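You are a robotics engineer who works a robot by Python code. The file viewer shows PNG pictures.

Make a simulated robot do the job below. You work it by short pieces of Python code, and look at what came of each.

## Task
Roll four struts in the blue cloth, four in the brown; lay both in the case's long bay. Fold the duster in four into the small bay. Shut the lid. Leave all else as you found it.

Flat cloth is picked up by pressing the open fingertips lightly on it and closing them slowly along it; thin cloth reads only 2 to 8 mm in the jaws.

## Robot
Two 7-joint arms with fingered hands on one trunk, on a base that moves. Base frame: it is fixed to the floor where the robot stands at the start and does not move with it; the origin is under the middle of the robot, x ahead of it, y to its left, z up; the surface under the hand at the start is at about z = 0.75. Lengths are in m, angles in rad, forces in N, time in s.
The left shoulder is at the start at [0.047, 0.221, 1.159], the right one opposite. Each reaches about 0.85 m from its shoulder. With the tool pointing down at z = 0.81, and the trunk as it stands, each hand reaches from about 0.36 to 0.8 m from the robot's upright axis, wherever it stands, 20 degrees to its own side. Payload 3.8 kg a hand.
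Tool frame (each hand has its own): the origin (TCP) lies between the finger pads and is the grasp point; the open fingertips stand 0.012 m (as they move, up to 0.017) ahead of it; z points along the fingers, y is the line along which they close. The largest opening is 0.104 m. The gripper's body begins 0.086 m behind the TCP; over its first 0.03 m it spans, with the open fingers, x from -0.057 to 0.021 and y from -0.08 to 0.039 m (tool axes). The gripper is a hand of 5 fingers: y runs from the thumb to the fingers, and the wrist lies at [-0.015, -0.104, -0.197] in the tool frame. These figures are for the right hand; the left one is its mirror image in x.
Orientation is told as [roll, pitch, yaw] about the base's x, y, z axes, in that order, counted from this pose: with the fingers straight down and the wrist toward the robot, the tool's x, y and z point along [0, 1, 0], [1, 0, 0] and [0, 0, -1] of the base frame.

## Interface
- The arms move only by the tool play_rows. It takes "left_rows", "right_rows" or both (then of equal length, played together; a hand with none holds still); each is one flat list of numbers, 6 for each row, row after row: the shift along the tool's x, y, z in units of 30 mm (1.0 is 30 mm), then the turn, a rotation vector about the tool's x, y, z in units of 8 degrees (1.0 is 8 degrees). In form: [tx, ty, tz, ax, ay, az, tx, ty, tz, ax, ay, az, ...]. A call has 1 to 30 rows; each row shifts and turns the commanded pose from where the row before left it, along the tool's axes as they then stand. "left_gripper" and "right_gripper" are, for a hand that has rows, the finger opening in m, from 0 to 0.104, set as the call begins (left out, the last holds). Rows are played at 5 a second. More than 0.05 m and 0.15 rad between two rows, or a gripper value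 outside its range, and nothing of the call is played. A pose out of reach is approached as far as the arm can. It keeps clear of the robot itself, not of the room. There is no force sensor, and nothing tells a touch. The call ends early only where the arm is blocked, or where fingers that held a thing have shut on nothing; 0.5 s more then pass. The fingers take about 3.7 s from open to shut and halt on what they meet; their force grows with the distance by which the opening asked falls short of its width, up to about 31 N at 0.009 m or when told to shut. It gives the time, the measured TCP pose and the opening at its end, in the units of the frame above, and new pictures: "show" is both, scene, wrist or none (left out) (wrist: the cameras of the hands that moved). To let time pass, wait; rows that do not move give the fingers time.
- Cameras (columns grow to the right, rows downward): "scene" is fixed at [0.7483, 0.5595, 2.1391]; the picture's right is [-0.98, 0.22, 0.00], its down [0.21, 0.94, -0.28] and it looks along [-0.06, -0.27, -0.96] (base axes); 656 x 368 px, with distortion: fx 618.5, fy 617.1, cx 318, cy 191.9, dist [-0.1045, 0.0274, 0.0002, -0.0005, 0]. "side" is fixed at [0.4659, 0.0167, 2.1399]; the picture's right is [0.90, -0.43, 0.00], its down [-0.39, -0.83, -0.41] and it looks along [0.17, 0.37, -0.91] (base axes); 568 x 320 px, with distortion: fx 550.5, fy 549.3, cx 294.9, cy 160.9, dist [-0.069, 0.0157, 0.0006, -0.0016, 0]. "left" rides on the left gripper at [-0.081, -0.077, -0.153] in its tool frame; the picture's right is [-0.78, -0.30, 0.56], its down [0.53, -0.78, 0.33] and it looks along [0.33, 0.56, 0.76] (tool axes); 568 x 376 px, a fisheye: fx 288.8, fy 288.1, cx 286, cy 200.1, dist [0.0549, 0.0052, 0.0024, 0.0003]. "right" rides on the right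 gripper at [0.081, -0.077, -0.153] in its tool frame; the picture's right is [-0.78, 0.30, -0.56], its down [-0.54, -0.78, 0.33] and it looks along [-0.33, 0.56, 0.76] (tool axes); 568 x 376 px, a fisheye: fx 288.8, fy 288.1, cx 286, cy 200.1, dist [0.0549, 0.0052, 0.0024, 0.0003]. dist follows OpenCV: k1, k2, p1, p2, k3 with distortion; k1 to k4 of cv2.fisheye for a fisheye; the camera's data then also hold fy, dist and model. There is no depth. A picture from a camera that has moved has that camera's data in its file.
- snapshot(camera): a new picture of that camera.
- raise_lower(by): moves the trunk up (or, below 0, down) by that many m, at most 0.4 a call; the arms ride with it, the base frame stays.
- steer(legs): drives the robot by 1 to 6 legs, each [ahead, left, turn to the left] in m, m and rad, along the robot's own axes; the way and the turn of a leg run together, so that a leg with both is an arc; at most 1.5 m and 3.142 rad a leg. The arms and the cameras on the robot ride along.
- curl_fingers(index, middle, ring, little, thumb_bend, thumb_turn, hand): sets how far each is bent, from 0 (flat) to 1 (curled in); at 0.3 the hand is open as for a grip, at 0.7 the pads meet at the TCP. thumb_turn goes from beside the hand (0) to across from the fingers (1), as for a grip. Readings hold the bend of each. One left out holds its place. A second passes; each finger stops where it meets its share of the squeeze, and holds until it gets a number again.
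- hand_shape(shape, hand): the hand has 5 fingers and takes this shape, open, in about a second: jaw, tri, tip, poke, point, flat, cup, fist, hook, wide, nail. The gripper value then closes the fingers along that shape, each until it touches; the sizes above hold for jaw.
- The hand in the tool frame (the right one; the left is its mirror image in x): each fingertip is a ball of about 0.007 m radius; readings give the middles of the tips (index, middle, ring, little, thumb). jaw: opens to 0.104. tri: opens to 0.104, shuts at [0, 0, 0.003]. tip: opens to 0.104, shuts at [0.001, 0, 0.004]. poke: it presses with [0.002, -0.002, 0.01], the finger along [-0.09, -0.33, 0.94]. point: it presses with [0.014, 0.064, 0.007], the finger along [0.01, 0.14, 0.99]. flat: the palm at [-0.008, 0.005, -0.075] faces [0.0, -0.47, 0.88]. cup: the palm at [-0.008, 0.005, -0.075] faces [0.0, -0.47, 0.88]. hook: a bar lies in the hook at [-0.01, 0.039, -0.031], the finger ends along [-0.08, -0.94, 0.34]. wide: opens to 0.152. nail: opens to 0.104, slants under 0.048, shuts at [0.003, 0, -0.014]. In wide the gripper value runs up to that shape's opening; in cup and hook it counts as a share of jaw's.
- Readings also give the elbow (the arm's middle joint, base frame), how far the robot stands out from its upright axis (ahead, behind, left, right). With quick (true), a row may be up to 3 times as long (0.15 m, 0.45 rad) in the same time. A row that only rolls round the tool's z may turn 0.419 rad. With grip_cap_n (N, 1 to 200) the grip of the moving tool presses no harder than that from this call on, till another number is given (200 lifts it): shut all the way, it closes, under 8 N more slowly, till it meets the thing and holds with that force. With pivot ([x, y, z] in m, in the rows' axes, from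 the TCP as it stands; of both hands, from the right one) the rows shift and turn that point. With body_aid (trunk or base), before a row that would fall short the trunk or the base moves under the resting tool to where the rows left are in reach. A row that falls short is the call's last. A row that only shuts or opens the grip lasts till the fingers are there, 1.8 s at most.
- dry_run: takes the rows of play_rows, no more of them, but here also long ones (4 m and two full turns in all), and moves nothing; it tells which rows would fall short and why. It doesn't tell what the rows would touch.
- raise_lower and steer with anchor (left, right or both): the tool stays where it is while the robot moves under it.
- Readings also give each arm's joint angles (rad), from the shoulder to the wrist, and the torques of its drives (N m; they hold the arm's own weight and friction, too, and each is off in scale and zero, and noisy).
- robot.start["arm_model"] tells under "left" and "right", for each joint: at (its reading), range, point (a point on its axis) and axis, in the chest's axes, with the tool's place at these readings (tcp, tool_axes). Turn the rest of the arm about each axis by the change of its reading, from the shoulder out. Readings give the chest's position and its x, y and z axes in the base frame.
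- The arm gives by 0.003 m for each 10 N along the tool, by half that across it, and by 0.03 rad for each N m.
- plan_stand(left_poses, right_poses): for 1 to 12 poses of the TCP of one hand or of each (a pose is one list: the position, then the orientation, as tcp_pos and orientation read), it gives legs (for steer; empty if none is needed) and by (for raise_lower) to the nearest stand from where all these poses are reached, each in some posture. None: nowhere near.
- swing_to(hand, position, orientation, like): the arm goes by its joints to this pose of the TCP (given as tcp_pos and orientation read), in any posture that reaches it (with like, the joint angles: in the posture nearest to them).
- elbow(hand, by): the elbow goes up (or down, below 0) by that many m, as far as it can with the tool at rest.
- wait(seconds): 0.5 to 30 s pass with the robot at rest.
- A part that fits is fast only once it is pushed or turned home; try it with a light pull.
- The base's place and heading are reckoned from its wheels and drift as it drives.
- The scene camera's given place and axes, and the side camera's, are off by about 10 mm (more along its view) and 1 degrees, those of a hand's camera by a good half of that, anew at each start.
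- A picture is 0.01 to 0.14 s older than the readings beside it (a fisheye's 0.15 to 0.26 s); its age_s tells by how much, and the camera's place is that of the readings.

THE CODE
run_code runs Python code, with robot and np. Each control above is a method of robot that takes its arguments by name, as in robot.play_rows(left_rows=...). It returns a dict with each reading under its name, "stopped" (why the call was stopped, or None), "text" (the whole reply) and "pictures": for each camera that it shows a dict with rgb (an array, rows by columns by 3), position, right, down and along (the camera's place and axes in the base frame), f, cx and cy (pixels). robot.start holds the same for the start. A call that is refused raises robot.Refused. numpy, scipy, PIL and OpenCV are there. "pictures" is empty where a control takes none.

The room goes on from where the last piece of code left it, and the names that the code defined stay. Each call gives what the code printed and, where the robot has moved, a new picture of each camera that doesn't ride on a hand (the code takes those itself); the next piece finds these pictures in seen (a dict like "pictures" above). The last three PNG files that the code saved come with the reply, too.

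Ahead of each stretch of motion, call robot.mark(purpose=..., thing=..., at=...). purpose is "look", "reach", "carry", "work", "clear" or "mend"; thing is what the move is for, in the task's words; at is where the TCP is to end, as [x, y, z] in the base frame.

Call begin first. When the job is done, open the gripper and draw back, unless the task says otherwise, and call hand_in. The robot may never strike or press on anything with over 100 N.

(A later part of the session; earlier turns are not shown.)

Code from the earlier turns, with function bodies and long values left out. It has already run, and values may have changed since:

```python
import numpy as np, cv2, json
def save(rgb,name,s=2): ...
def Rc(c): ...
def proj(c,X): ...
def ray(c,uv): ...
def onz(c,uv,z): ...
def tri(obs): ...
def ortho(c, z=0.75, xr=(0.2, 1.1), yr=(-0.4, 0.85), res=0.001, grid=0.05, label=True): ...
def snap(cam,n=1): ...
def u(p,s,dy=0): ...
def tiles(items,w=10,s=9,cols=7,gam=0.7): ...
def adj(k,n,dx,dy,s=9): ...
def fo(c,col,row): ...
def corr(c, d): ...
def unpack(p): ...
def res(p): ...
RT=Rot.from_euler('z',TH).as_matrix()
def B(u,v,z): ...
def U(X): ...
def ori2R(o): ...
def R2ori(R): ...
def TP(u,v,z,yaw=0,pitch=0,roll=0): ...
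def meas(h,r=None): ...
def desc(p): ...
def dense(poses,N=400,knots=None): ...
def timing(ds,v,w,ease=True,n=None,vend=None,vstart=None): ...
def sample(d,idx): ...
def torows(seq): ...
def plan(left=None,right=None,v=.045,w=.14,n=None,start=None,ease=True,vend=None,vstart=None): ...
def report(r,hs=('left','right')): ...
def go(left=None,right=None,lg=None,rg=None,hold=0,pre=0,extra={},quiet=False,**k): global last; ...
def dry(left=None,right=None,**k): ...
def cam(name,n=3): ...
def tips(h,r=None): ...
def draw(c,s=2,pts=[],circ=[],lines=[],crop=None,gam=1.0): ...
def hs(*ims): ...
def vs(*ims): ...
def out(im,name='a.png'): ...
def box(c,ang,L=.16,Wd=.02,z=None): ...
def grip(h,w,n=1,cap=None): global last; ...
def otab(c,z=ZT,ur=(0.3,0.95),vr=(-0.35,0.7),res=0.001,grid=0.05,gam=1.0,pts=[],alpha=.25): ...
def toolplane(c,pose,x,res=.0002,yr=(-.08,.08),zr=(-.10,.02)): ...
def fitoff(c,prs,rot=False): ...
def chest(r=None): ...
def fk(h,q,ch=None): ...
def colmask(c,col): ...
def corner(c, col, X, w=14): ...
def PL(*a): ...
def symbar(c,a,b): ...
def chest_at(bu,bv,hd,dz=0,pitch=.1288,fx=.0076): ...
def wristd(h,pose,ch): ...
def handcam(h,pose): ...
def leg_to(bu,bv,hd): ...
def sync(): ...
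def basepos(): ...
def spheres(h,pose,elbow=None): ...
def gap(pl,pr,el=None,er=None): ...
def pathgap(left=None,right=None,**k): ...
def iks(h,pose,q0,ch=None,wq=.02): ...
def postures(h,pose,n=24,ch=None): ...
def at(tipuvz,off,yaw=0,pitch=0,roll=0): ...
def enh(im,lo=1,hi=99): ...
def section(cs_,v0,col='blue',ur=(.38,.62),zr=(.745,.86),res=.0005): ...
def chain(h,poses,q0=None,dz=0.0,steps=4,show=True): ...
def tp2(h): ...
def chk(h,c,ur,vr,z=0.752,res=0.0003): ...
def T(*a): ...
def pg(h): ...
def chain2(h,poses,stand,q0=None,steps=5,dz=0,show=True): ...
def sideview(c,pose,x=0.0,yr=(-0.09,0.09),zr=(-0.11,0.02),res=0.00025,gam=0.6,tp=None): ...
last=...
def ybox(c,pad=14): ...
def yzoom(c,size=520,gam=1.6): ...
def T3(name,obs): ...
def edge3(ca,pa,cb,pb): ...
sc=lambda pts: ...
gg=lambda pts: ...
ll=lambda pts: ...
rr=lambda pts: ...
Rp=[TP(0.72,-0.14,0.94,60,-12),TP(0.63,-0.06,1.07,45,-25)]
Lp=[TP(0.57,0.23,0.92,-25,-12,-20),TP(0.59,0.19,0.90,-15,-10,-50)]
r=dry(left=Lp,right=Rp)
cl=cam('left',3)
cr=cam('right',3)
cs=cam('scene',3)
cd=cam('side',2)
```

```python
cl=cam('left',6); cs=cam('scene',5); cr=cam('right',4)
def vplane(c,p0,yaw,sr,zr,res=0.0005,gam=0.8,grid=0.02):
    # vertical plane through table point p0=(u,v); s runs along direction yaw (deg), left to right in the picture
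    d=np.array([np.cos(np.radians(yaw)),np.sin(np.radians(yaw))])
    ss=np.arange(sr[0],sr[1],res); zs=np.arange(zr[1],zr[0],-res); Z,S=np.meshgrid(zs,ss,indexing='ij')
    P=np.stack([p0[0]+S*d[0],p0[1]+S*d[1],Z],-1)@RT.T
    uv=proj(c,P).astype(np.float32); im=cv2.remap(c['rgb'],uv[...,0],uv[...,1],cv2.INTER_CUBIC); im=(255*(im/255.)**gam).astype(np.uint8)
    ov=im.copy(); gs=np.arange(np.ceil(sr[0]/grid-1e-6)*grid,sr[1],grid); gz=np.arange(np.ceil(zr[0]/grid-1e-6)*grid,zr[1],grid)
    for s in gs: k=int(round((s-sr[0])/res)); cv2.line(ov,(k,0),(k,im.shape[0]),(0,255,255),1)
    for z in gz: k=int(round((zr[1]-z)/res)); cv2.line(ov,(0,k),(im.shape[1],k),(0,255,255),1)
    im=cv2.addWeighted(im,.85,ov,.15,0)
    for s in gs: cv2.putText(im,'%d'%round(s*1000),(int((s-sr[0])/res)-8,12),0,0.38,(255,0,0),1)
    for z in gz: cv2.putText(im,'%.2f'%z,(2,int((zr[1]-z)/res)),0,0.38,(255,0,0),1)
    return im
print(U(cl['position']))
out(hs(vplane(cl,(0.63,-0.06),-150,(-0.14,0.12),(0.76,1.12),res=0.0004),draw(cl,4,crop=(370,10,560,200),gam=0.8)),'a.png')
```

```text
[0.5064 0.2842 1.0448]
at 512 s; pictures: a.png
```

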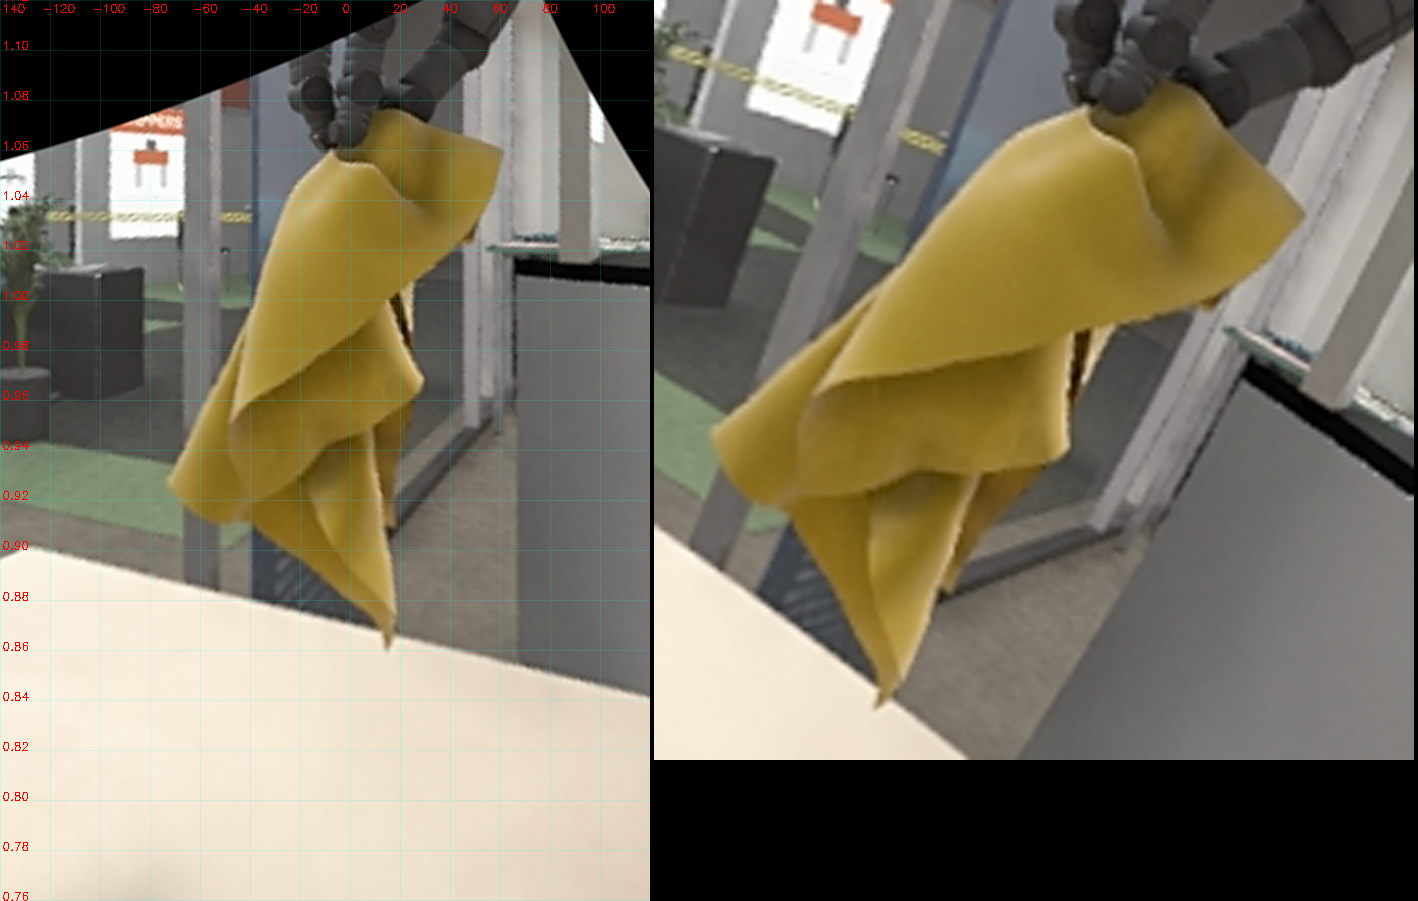

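```python
pR1=meas('right'); cl1=cl
Rp=[TP(0.60,-0.05,1.135,45,-25)]
for Lq in (TP(0.585,0.075,0.935,-10,-10,-50),TP(0.585,0.075,0.935,0,-10,-60),TP(0.585,0.075,0.935,20,-10,-60),TP(0.585,0.075,0.935,-20,0,-65)):
    r=dry(left=[Lq],right=Rp); chain('left',[Lq]); print(pathgap(left=[Lq],right=Rp))
```

```text
6 rows: every row is in reach
left fingertips at the last pose, as now bent (base frame): [[0.604, 0.129, 0.943], [0.607, 0.141, 0.929], [0.611, 0.154, 0.92], [0.615, 0.173, 0.916], [0.541, 0.139, 0.927]]
right fingertips at the last pose, as now bent (base frame): [[0.602, 0.024, 1.133], [0.615, 0.016, 1.133], [0.625, -0.001, 1.134], [0.634, -0.013, 1.147], [0.599, 0.01, 1.127]]
l [0.585 0.075 0.935] err 0.0004 [ 2.05  0.93 -2.38  2.19  2.63  0.31 -0.09] elb [0.368 0.506 1.204] wr [0.492 0.255 1.03 ]
((0.199, (12, 0)), 6)
6 rows: every row is in reach
left fingertips at the last pose, as now bent (base frame): [[0.605, 0.135, 0.944], [0.607, 0.144, 0.929], [0.608, 0.156, 0.917], [0.61, 0.175, 0.91], [0.542, 0.133, 0.927]]
right fingertips at the last pose, as now bent (base frame): [[0.602, 0.024, 1.133], [0.615, 0.016, 1.133], [0.625, -0.001, 1.134], [0.634, -0.013, 1.147], [0.599, 0.01, 1.127]]
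l [0.585 0.075 0.935] err 0.0002 [ 1.56  1.09 -1.96  2.23  2.67  0.4  -0.25] elb [0.338 0.53  1.125] wr [0.467 0.253 1.001]
((0.208, (0, 0)), 6)
6 rows: every row is in reach
left fingertips at the last pose, as now bent (base frame): [[0.604, 0.146, 0.944], [0.603, 0.155, 0.929], [0.6, 0.167, 0.917], [0.595, 0.185, 0.91], [0.546, 0.122, 0.927]]
right fingertips at the last pose, as now bent (base frame): [[0.602, 0.024, 1.133], [0.615, 0.015, 1.133], [0.625, -0.001, 1.134], [0.634, -0.013, 1.147], [0.599, 0.01, 1.127]]
l [0.585 0.075 0.935] err 0.0003 [ 1.38  0.99 -1.85  2.36  2.81  0.96 -0.38] elb [0.353 0.513 1.094] wr [0.413 0.202 1.001]
((0.197, (12, 0)), 6)
6 rows: every row is in reach
left fingertips at the last pose, as now bent (base frame): [[0.603, 0.125, 0.939], [0.605, 0.132, 0.923], [0.608, 0.142, 0.91], [0.615, 0.159, 0.901], [0.541, 0.144, 0.933]]
right fingertips at the last pose, as now bent (base frame): [[0.602, 0.024, 1.133], [0.615, 0.016, 1.133], [0.625, -0.001, 1.134], [0.634, -0.013, 1.147], [0.599, 0.01, 1.127]]
l [0.585 0.075 0.935] err 0.0001 [ 1.26  1.05 -1.52  1.94  2.38 -0.31  0.07] elb [0.337 0.522 1.087] wr [0.55  0.285 1.005]
((0.208, (0, 0)), 6)
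at 512 s; pictures: scene, side
```

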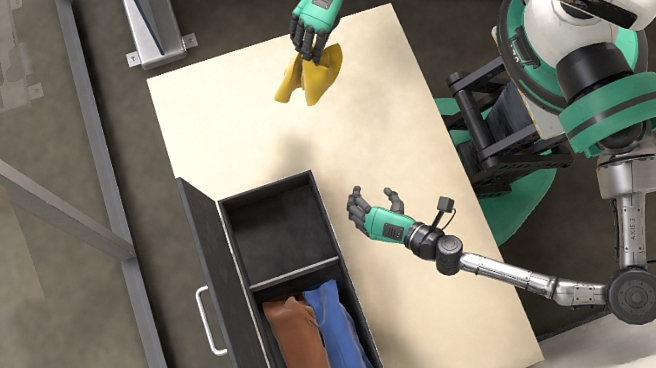

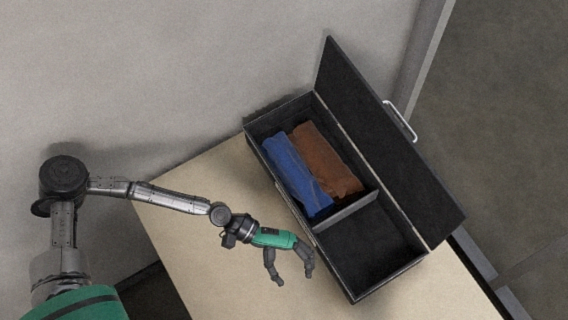

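```python
robot.mark(purpose='reach',thing='duster corner',at=[float(x) for x in B(0.59,-0.05,0.95)])
go(left=[TP(0.60,0.075,0.935,-20,0,-62)],right=Rp,n=7,hold=3)
cl=cam('left',6); cs=cam('scene',4); cr=cam('right',3); pR2=meas('right')
print(U(cl['position']))
out(hs(vplane(cl,(0.60,-0.05),-160,(-0.14,0.12),(0.84,1.16),res=0.0004),draw(cl,3,crop=(300,0,568,266),gam=0.8)),'a.png')
```

```text
rows 10 t=513.6 stopped=None
  left uvz [0.6002 0.076  0.9346] yaw -20.2 pitch 0.1 roll -61.9 | err(mm) [ 0.2  1.  -0.4] w 0.0498 elbow [0.35  0.517 1.1  ] q [1.368, 1.019, -1.606, 1.902, 2.342, -0.318, 0.124]
  right uvz [ 0.6008 -0.0502  1.1351] yaw 44.7 pitch -25.0 roll 0.1 | err(mm) [ 0.8 -0.2  0.1] w 0.0 elbow [ 0.296 -0.429  1.151] q [1.485, 1.253, -0.969, 2.241, 1.518, -0.869, 0.274]
[0.5611 0.1962 1.0791]
at 514 s; pictures: scene, side, a.png
```

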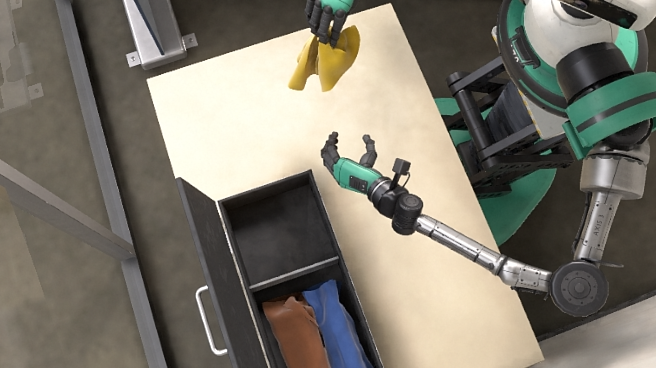

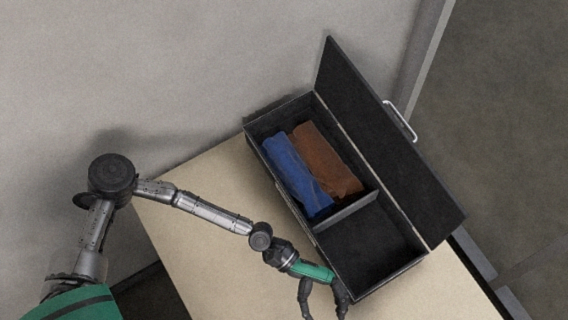

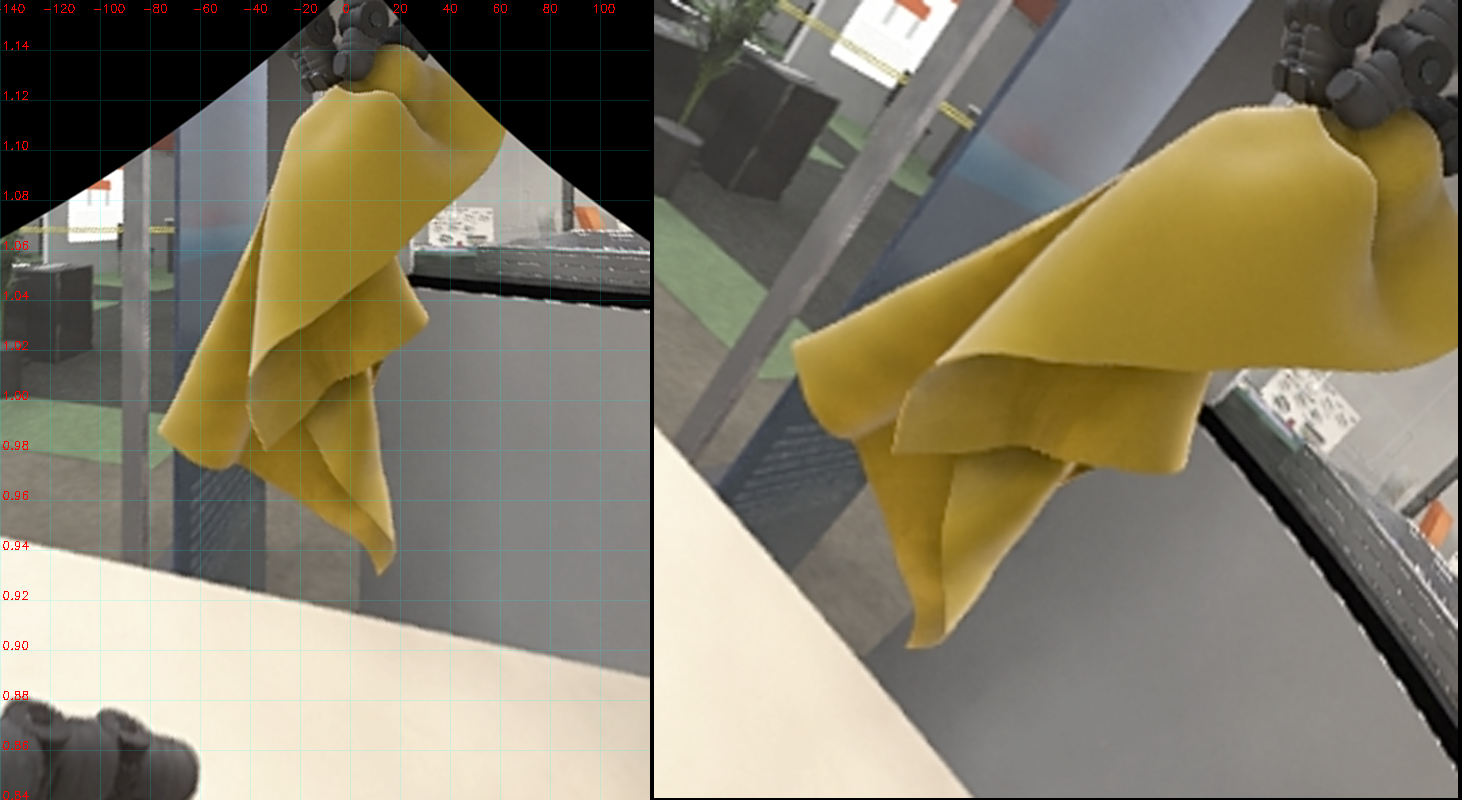

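```python
cla=dict(cl1); cla['position']=cl1['position']+(pR2[0]-pR1[0])
a=lambda x,y:(370+(x-654)/4,10+y/4)
b=lambda x,y:(300+(x-654)/3,y/3)
XT=T3('tip',[(cla,a(876,709)),(cl,b(907,648))])
T3('junction left',[(cla,a(790,512)),(cl,b(857,440))])
T3('junction mid',[(cla,a(870,490)),(cl,b(955,455))])
T3('junction right',[(cla,a(978,474)),(cl,b(1070,464))])
T3('far lobe',[(cla,a(711,435)),(cl,b(793,345))])
T3('right loop',[(cla,a(1068,450)),(cl,b(1186,468))])
T3('front corner',[(cla,a(805,497)),(cl,b(892,452))])
T3('front notch',[(cla,a(825,385)),(cl,b(940,360))])
print('mid edge'); edge3v=None
def edge3r(ca,pa,cb,pb,dr=(0.1,0.6)):
    pb=np.array(pb,float); t=np.linspace(0,len(pb)-1,300); PB=np.stack([np.interp(t,range(len(pb)),pb[:,i]) for i in(0,1)],1)
    o=[]
    for p in pa:
        d_=ray(ca,p); d_=d_/np.linalg.norm(d_); X=ca['position']+np.linspace(*dr,501)[:,None]*d_; q=proj(cb,X)
        d=np.linalg.norm(q[:,None]-PB[None],axis=2).min(1); k=d.argmin(); o.append(X[k]); print(np.round(U(X[k]),3),'d %.1f'%d[k])
    return o
edge3r(cl,[b(944,620),b(943,560),b(945,500)],cla,[a(885,690),a(875,620),a(869,550),a(870,490)]);
print('left edge'); edge3r(cl,[b(912,625),b(897,560),b(877,500)],cla,[a(876,709),a(872,665),a(835,590),a(790,512)]);
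print('fold'); edge3r(cl,[b(944,640),b(985,575),b(1030,515)],cla,[a(885,700),a(903,680),a(940,590),a(978,474)]);
out(hs(draw(cs,5,crop=(260,0,400,120)),draw(cr,1.6,gam=1.3)),'a.png')
```

```text
tip [ 0.5913 -0.0746  0.917 ] [[ 0.6 -0.2]
 [-0.8  0.1]]
junction left [ 0.6539 -0.0705  0.9604] [[ 0.1  0.3]
 [-0.1 -0.4]]
junction mid [ 0.6169 -0.0395  0.994 ] [[-0.2  0.5]
 [ 0.4 -0.7]]
junction right [ 0.5937 -0.0568  1.0119] [[-0.3  0.7]
 [ 0.6 -0.9]]
far lobe [ 0.6904 -0.0607  0.9725] [[ 0.3  0.3]
 [-0.3 -0.4]]
right loop [ 0.5694 -0.0467  1.0362] [[ 0.1  0.1]
 [-0.1 -0.2]]
front corner [ 0.6251 -0.0162  0.9895] [[ 0.1  0.2]
 [-0.1 -0.3]]
front notch [0.6231 0.0058 1.0263] [[-1.2  2.1]
 [ 2.6 -2.8]]
mid edge
[ 0.582 -0.004  0.974] d 0.0
[ 0.595 -0.021  0.976] d 0.0
[ 0.61  -0.039  0.982] d 0.0
left edge
[ 0.593 -0.053  0.938] d 0.0
[ 0.612 -0.056  0.948] d 0.0
[ 0.636 -0.078  0.946] d 0.0
fold
[ 0.582 -0.052  0.944] d 0.1
[ 0.589 -0.066  0.963] d 0.1
[ 0.592 -0.063  0.989] d 0.1
at 514 s; pictures: a.png
```

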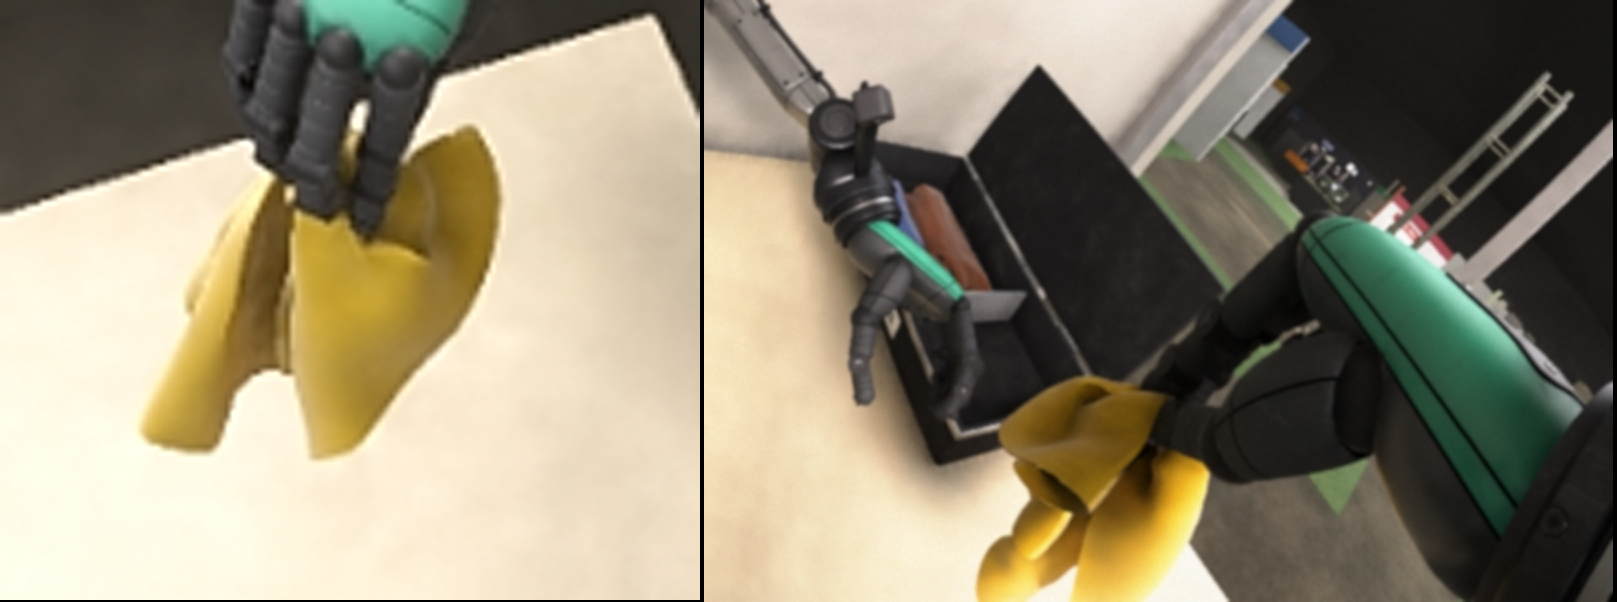

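```python
cl2=cl
G=np.array([0.598,-0.066,0.944])
Pg=TP(*G,-22,0,-78); Pp=(Pg[0]-0.05*Pg[1][:,2]+np.array([0,0,-0.008]),Pg[1])
r=dry(left=[Pp,Pg]); chain('left',[Pp,Pg]); print(pathgap(left=[Pp,Pg]))
if 'every row' in r['text']:
    go(left=[Pp],lg=0.06,n=6)
cl=cam('left',5); cr=cam('right',3)
im=draw(cl,3,crop=(250,20,568,336),gam=0.8).copy()
for X,col in ((XT,(255,0,0)),(B(*G),(0,0,255))):
    q=(proj(cl,X)-[250,20])*3; cv2.circle(im,(int(q[0]),int(q[1])),5,col,2)
out(hs(im,draw(cr,1.3,gam=1.3)),'a.png'); print(U(cl['position']))
```

```text
7 rows: every row is in reach
left fingertips at the last pose, as now bent (base frame): [[0.631, -0.014, 0.95], [0.632, -0.01, 0.932], [0.635, -0.004, 0.917], [0.641, 0.01, 0.904], [0.569, 0.006, 0.943]]
l [ 0.616 -0.021  0.946] err 0.0002 [ 1.1   0.7  -1.35  1.68  2.53 -0.34 -0.04] elb [0.385 0.45  1.028] wr [0.593 0.2   0.973]
l [ 0.598 -0.066  0.944] err 0.0001 [ 1.14  0.62 -1.44  1.7   2.5  -0.21  0.01] elb [0.4   0.428 1.028] wr [0.575 0.155 0.97 ]
((0.12, (12, 0)), 7)
rows 6 t=515.3 stopped=None
  left uvz [ 0.6166 -0.0195  0.9463] yaw -21.9 pitch -0.1 roll -78.0 | err(mm) [ 0.3  1.1 -0.1] w 0.0585 elbow [0.38  0.448 1.019] q [1.044, 0.691, -1.283, 1.676, 2.424, -0.363, 0.037]
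[0.5946 0.1353 1.0573]
at 515 s; pictures: scene, side, a.png
```

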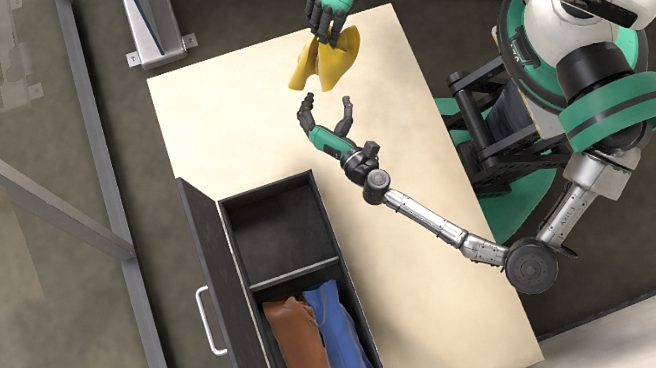

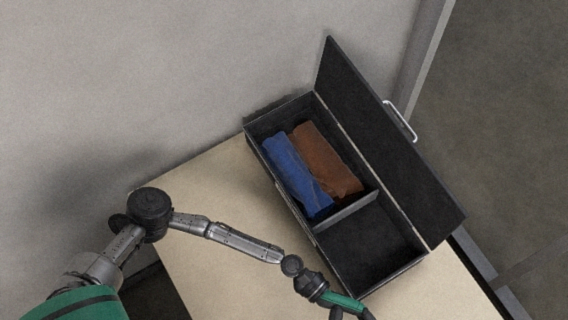

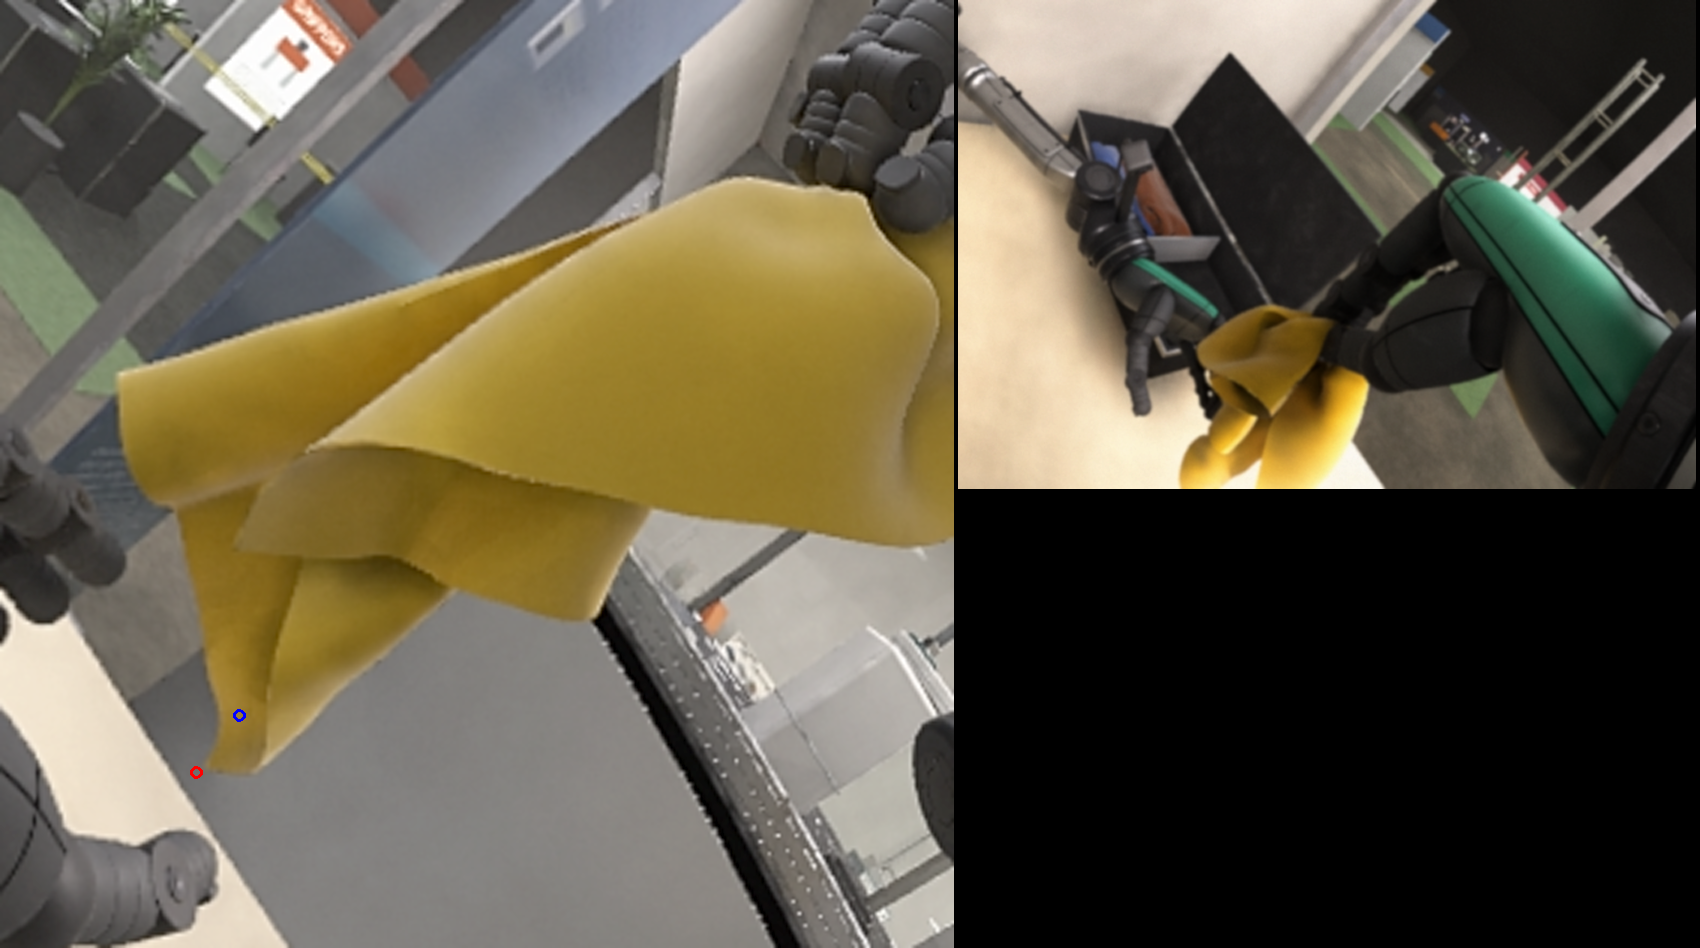

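```python
e=lambda x,y:(250+x/3,20+y/3)
XT=T3('tip',[(cla,a(876,709)),(cl2,b(907,648)),(cl,e(206,770))])
T3('tip 2',[(cl2,b(907,648)),(cl,e(206,770))])
T3('kink',[(cla,a(900,684)),(cl2,b(943,643)),(cl,e(262,768))])
T3('front corner',[(cl2,b(892,452)),(cl,e(236,548))])
print('mid edge'); edge3r(cl,[e(266,740),e(268,690),e(278,630),e(298,570)],cla,[a(900,684),a(885,670),a(875,620),a(869,550),a(870,490)]);
print('left edge'); edge3r(cl,[e(218,720),e(208,660),e(195,590)],cla,[a(876,709),a(872,665),a(835,590),a(790,512)]);
print('fold'); edge3r(cl,[e(290,740),e(340,688),e(400,640)],cla,[a(885,700),a(903,680),a(940,590),a(978,474)]);
```

```text
tip [ 0.5911 -0.0754  0.9176] [[ 1.1 -0.5]
 [-0.1 -0.2]
 [-2.1  0.5]]
tip 2 [ 0.5908 -0.0781  0.9168] [[ 0.8 -0.3]
 [-1.1  0.2]]
kink [ 0.5833 -0.0618  0.9389] [[ 1.8 -0.9]
 [ 0.3 -1.7]
 [-4.1  2.6]]
front corner [ 0.6231 -0.0112  0.9929] [[ 1.1 -1. ]
 [-1.8  1.1]]
mid edge
[ 0.59  -0.016  0.974] d 0.1
[ 0.598 -0.028  0.975] d 0.1
[ 0.608 -0.037  0.98 ] d 0.1
[ 0.616 -0.043  0.99 ] d 0.1
left edge
[ 0.599 -0.02   0.965] d 0.0
[ 0.611 -0.025  0.968] d 0.1
[ 0.625 -0.028  0.973] d 0.0
fold
[ 0.586 -0.059  0.956] d 0.1
[ 0.589 -0.064  0.973] d 0.1
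[ 0.591 -0.057  0.995] d 0.1
at 515 s; pictures: none, as the robot has not moved
```

```python
go(left=[TP(0.605,-0.064,0.947,-22,0,-78)],lg=0.076,n=5)
c1=cam('left',1)
go(left=[TP(0.599,-0.062,0.947,-22,0,-78)],lg=0.0,n=12,extra={'grip_cap_n':20})
print(last['left_fingertips'],pg('left'))
cl=cam('left',2); cr=cam('right',2)
out(hs(draw(c1,2.5,crop=(200,80,500,376),gam=0.8),draw(cl,2.5,crop=(200,80,500,376),gam=0.8)),'a.png')
```

```text
rows 5 t=516.8 stopped=None
  left uvz [ 0.6057 -0.0631  0.9462] yaw -21.9 pitch -0.1 roll -77.9 | err(mm) [ 0.7  0.9 -0.8] w 0.0762 elbow [0.396 0.426 1.02 ] q [1.096, 0.606, -1.367, 1.676, 2.361, -0.258, 0.113]
rows 12 t=522.1 stopped=None
  left uvz [ 0.5992 -0.0606  0.9468] yaw -21.9 pitch -0.1 roll -77.9 | err(mm) [ 0.2  1.4 -0.2] w 0.0 elbow [0.394 0.431 1.021] q [1.094, 0.625, -1.374, 1.707, 2.356, -0.244, 0.122]
[[-0.0072, 0.0018, 0.0039], [0.0106, -0.0011, 0.0036], [0.0274, -0.0004, 0.0003], [0.0423, 0.0412, -0.0117], [0.0017, -0.0028, 0.0022]] (np.float64(0.0046), np.float64(0.0017))
at 522 s; pictures: scene, side, a.png
```

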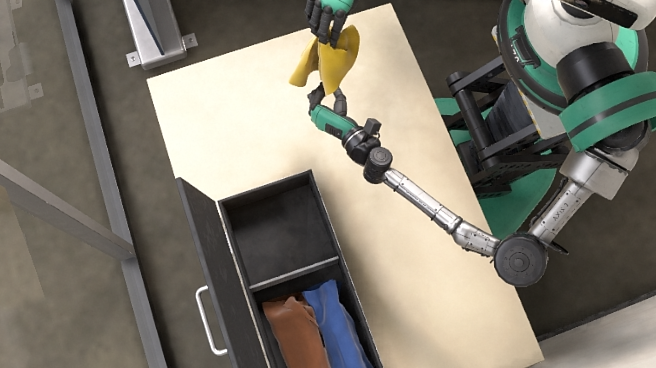

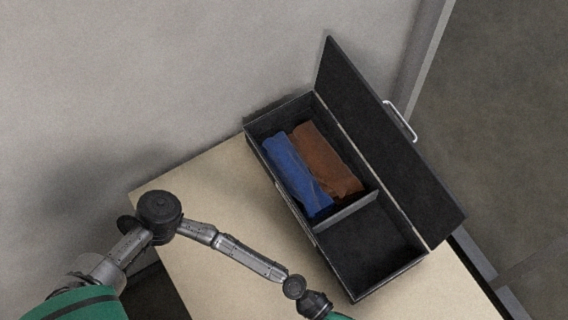

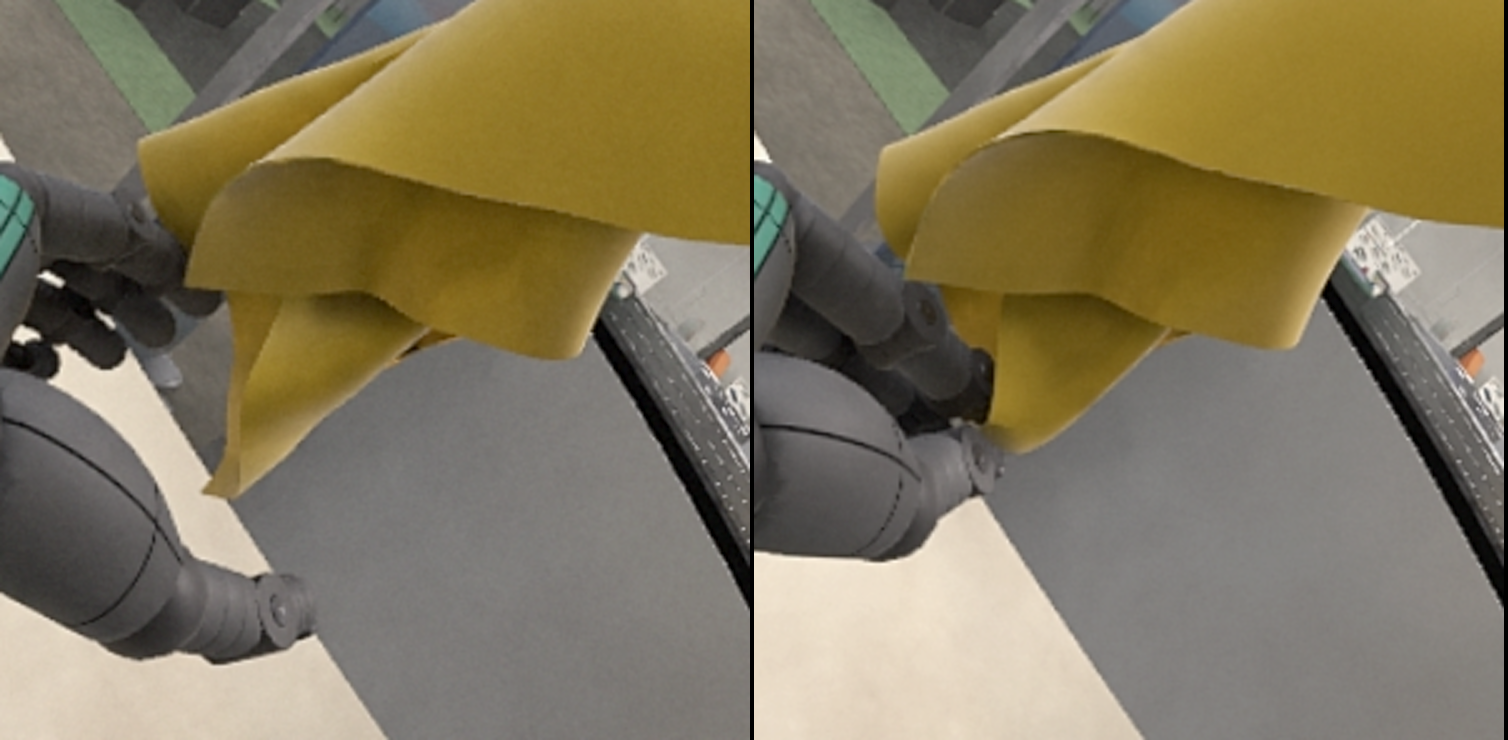

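```python
robot.mark(purpose='work',thing='duster (spread)',at=[float(x) for x in B(0.58,0.14,1.16)])
go(left=[TP(0.605,0.0,0.975,-22,0,-72)],right=[TP(0.60,-0.075,1.11,45,-25)],n=6)
print(last['left_fingertips'],pg('left'))
cl=cam('left',2); cr=cam('right',2)
out(hs(draw(cl,1.6,gam=0.8),draw(cr,1.4,gam=1.2)),'a.png')
```

```text
rows 6 t=524.1 stopped=None
  left uvz [0.6058 0.0017 0.9745] yaw -22.0 pitch -0.3 roll -72.2 | err(mm) [ 0.8  1.7 -0.5] w 0.0 elbow [0.383 0.478 1.07 ] q [1.274, 0.826, -1.459, 1.826, 2.377, -0.298, 0.188]
  right uvz [ 0.6015 -0.0745  1.1102] yaw 44.7 pitch -24.9 roll 0.1 | err(mm) [1.5 0.5 0.2] w 0.0 elbow [ 0.268 -0.439  1.15 ] q [1.412, 1.358, -0.974, 2.257, 1.576, -0.78, 0.168]
[[-0.0077, 0.0038, 0.0038], [0.0106, -0.0011, 0.0036], [0.0274, -0.0004, 0.0003], [0.0423, 0.0412, -0.0117], [0.0008, -0.0032, 0.0021]] (np.float64(0.007), np.float64(0.0021))
at 524 s; pictures: scene, side, a.png
```

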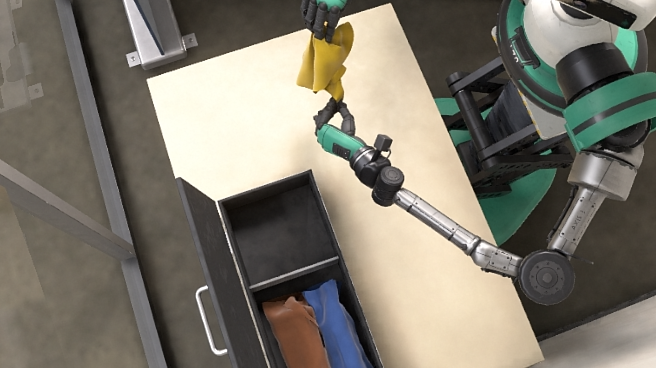

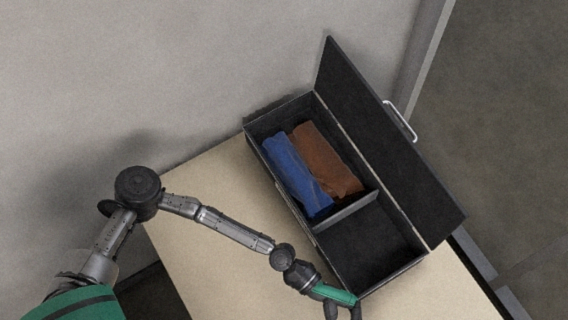

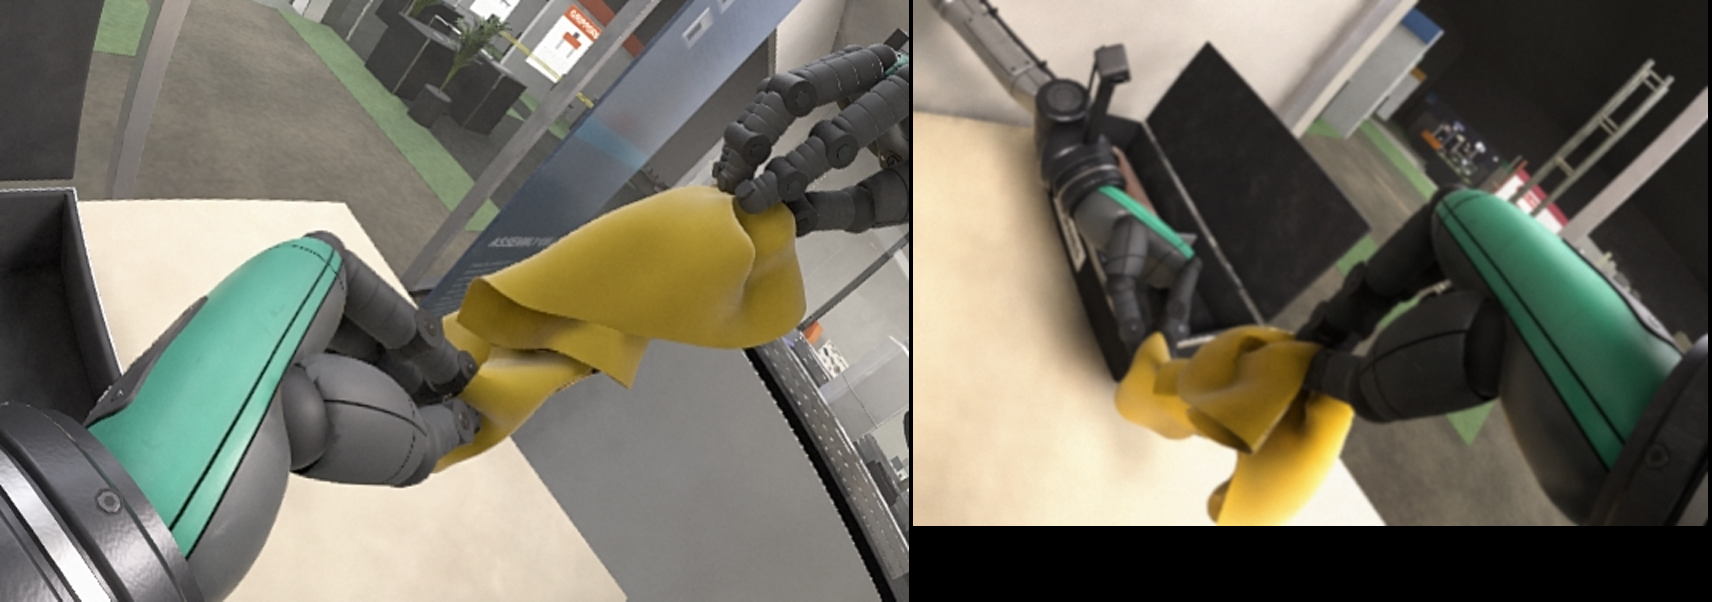

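```python
L1=[TP(0.605,0.03,1.03,-22,-5,-58),TP(0.60,0.04,1.075,-22,-12,-42)]
R1=[TP(0.60,-0.10,1.05,42,-22,5),TP(0.60,-0.095,0.985,35,-18,15)]
L2=[TP(0.59,0.08,1.13,-22,-20,-30),TP(0.58,0.11,1.16,-22,-28,-22)]
R2=[TP(0.595,-0.13,0.95,28,-10,35),TP(0.59,-0.12,0.90,20,0,60)]
r=dry(left=L1+L2,right=R1+R2); print(pathgap(left=L1+L2,right=R1+R2))
chain('left',L1+L2); chain('right',R1+R2)
S=plan(L1,R1); print([round(np.linalg.norm(p[0]-q[0]),3) for p,q in zip(S['left'],S['right'])])
```

```text
12 rows: every row is in reach
left fingertips at the last pose, as now bent (base frame): [[0.566, 0.165, 1.16], [0.57, 0.181, 1.152], [0.576, 0.196, 1.15], [0.614, 0.206, 1.175], [0.563, 0.174, 1.156]]
right fingertips at the last pose, as now bent (base frame): [[0.601, -0.047, 0.902], [0.605, -0.053, 0.889], [0.606, -0.066, 0.875], [0.616, -0.082, 0.869], [0.59, -0.056, 0.897]]
((0.1, (0, 2)), 4)
l [0.605 0.03  1.03 ] err 0.0004 [ 1.77  0.93 -1.78  1.98  2.12 -0.26  0.52] elb [0.38  0.5   1.165] wr [0.567 0.234 1.112]
l [0.6   0.04  1.075] err 0.0008 [ 2.27  0.89 -2.1   2.12  1.58 -0.25  1.11] elb [0.361 0.494 1.256] wr [0.533 0.222 1.187]
l [0.59 0.08 1.13] err 0.0000 [ 2.47  1.03 -2.09  2.25  1.41 -0.44  1.18] elb [0.316 0.52  1.268] wr [0.489 0.241 1.248]
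l [0.58 0.11 1.16] err 0.0001 [ 2.57  1.16 -2.07  2.37  1.23 -0.55  1.23] elb [0.283 0.541 1.256] wr [0.45  0.257 1.267]
r [ 0.6  -0.1   1.05] err 0.0001 [ 1.3   1.45 -1.04  2.24  1.66 -0.67  0.04] elb [ 0.244 -0.446  1.148] wr [ 0.495 -0.238  1.192]
r [ 0.6   -0.095  0.985] err 0.0000 [ 1.2   1.41 -1.13  2.19  1.63 -0.58  0.11] elb [ 0.251 -0.443  1.134] wr [ 0.509 -0.239  1.13 ]
r [ 0.595 -0.13   0.95 ] err 0.0002 [ 1.08  1.42 -1.13  1.97  2.18 -0.66 -0.21] elb [ 0.246 -0.444  1.128] wr [ 0.54  -0.302  1.083]
r [ 0.59 -0.12  0.9 ] err 0.0001 [ 0.89  1.3  -1.14  1.76  2.6  -0.71 -0.33] elb [ 0.262 -0.434  1.092] wr [ 0.553 -0.323  0.986]
[np.float64(0.155), np.float64(0.142), np.float64(0.132), np.float64(0.132), np.float64(0.143), np.float64(0.155), np.float64(0.162)]
at 524 s; pictures: scene, side
```

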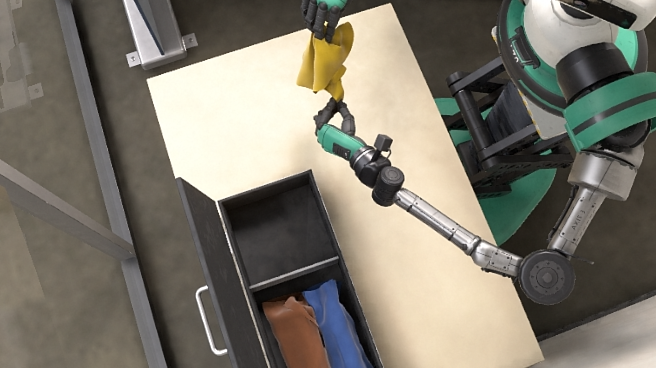

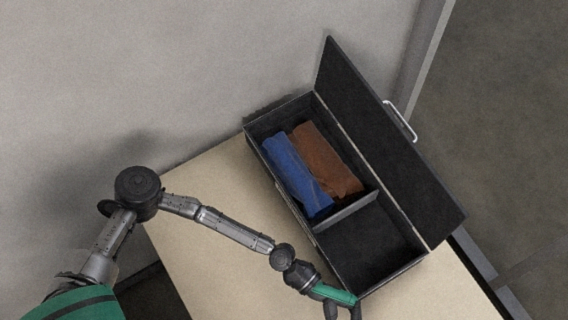

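```python
L1=[TP(0.605,0.03,1.03,-27,0,-56),TP(0.60,0.04,1.075,-28,-3,-40)]
R1=[TP(0.60,-0.10,1.05,43,-22,3),TP(0.60,-0.095,0.985,40,-18,8)]
L2=[TP(0.59,0.08,1.13,-25,-12,-28),TP(0.58,0.11,1.16,-22,-20,-20)]
R2=[TP(0.595,-0.14,0.965,30,-10,30),TP(0.59,-0.13,0.91,20,0,58)]
r=dry(left=L1+L2,right=R1+R2); chain('left',L1+L2)
if 'every row' in r['text']:
    go(left=L1,right=R1,n=7)
    c1=cam('left',1)
    go(left=L2,right=R2,rg=0.05,n=9,pre=3,hold=2)
print(last['left_fingertips'],pg('left'))
cl=cam('left',2); cr=cam('right',3); cs=cam('scene',2); cd=cam('side',2)
out(vs(hs(draw(cl,1.5,gam=0.8),draw(cr,1.5,gam=1.0)),hs(draw(cs,3,crop=(200,20,480,210)),draw(c1,1.5))),'a.png')
```

```text
12 rows: every row is in reach
left fingertips at the last pose, as now bent (base frame): [[0.566, 0.165, 1.159], [0.569, 0.181, 1.152], [0.575, 0.196, 1.15], [0.615, 0.205, 1.17], [0.563, 0.174, 1.156]]
right fingertips at the last pose, as now bent (base frame): [[0.602, -0.057, 0.912], [0.606, -0.063, 0.899], [0.607, -0.077, 0.885], [0.618, -0.093, 0.88], [0.591, -0.066, 0.907]]
l [0.605 0.03  1.03 ] err 0.0001 [ 1.71  0.89 -1.67  1.89  2.17 -0.47  0.48] elb [0.39  0.49  1.157] wr [0.59  0.231 1.128]
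l [0.6   0.04  1.075] err 0.0001 [ 2.01  0.87 -1.76  1.97  1.91 -0.59  0.73] elb [0.384 0.489 1.216] wr [0.566 0.215 1.211]
l [0.59 0.08 1.13] err 0.0001 [ 2.22  1.01 -1.78  2.14  1.66 -0.68  0.92] elb [0.341 0.515 1.243] wr [0.511 0.234 1.272]
l [0.58 0.11 1.16] err 0.0001 [ 2.33  1.12 -1.76  2.28  1.44 -0.77  1.06] elb [0.309 0.533 1.245] wr [0.462 0.245 1.294]
rows 7 t=526.1 stopped=None
  left uvz [0.5999 0.0413 1.0744] yaw -28.1 pitch -3.1 roll -40.0 | err(mm) [-0.1  1.3 -0.6] w 0.0 elbow [0.383 0.489 1.215] q [1.998, 0.88, -1.758, 1.967, 1.913, -0.593, 0.721]
  right uvz [ 0.6009 -0.0948  0.9857] yaw 40.1 pitch -18.0 roll 7.7 | err(mm) [0.9 0.2 0.7] w 0.0 elbow [ 0.254 -0.442  1.133] q [1.185, 1.398, -1.1, 2.213, 1.534, -0.625, 0.093]
rows 14 t=529.9 stopped=None
  left uvz [0.5802 0.1115 1.1604] yaw -22.1 pitch -20.0 roll -20.0 | err(mm) [0.2 1.5 0.4] w 0.0 elbow [0.309 0.534 1.245] q [2.337, 1.122, -1.768, 2.281, 1.45, -0.766, 1.054]
  right uvz [ 0.5903 -0.1295  0.9102] yaw 20.0 pitch 0.0 roll 58.2 | err(mm) [0.3 0.5 0.2] w 0.0501 elbow [ 0.258 -0.436  1.105] q [0.97, 1.34, -1.197, 1.778, 2.59, -0.714, -0.316]
[[-0.0077, 0.0038, 0.0038], [0.0104, -0.0003, 0.0042], [0.0274, -0.0004, 0.0003], [0.0423, 0.0412, -0.0117], [0.0014, -0.0005, 0.0003]] (np.float64(0.0043), np.float64(0.0002))
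at 530 s; pictures: scene, side, a.png
```

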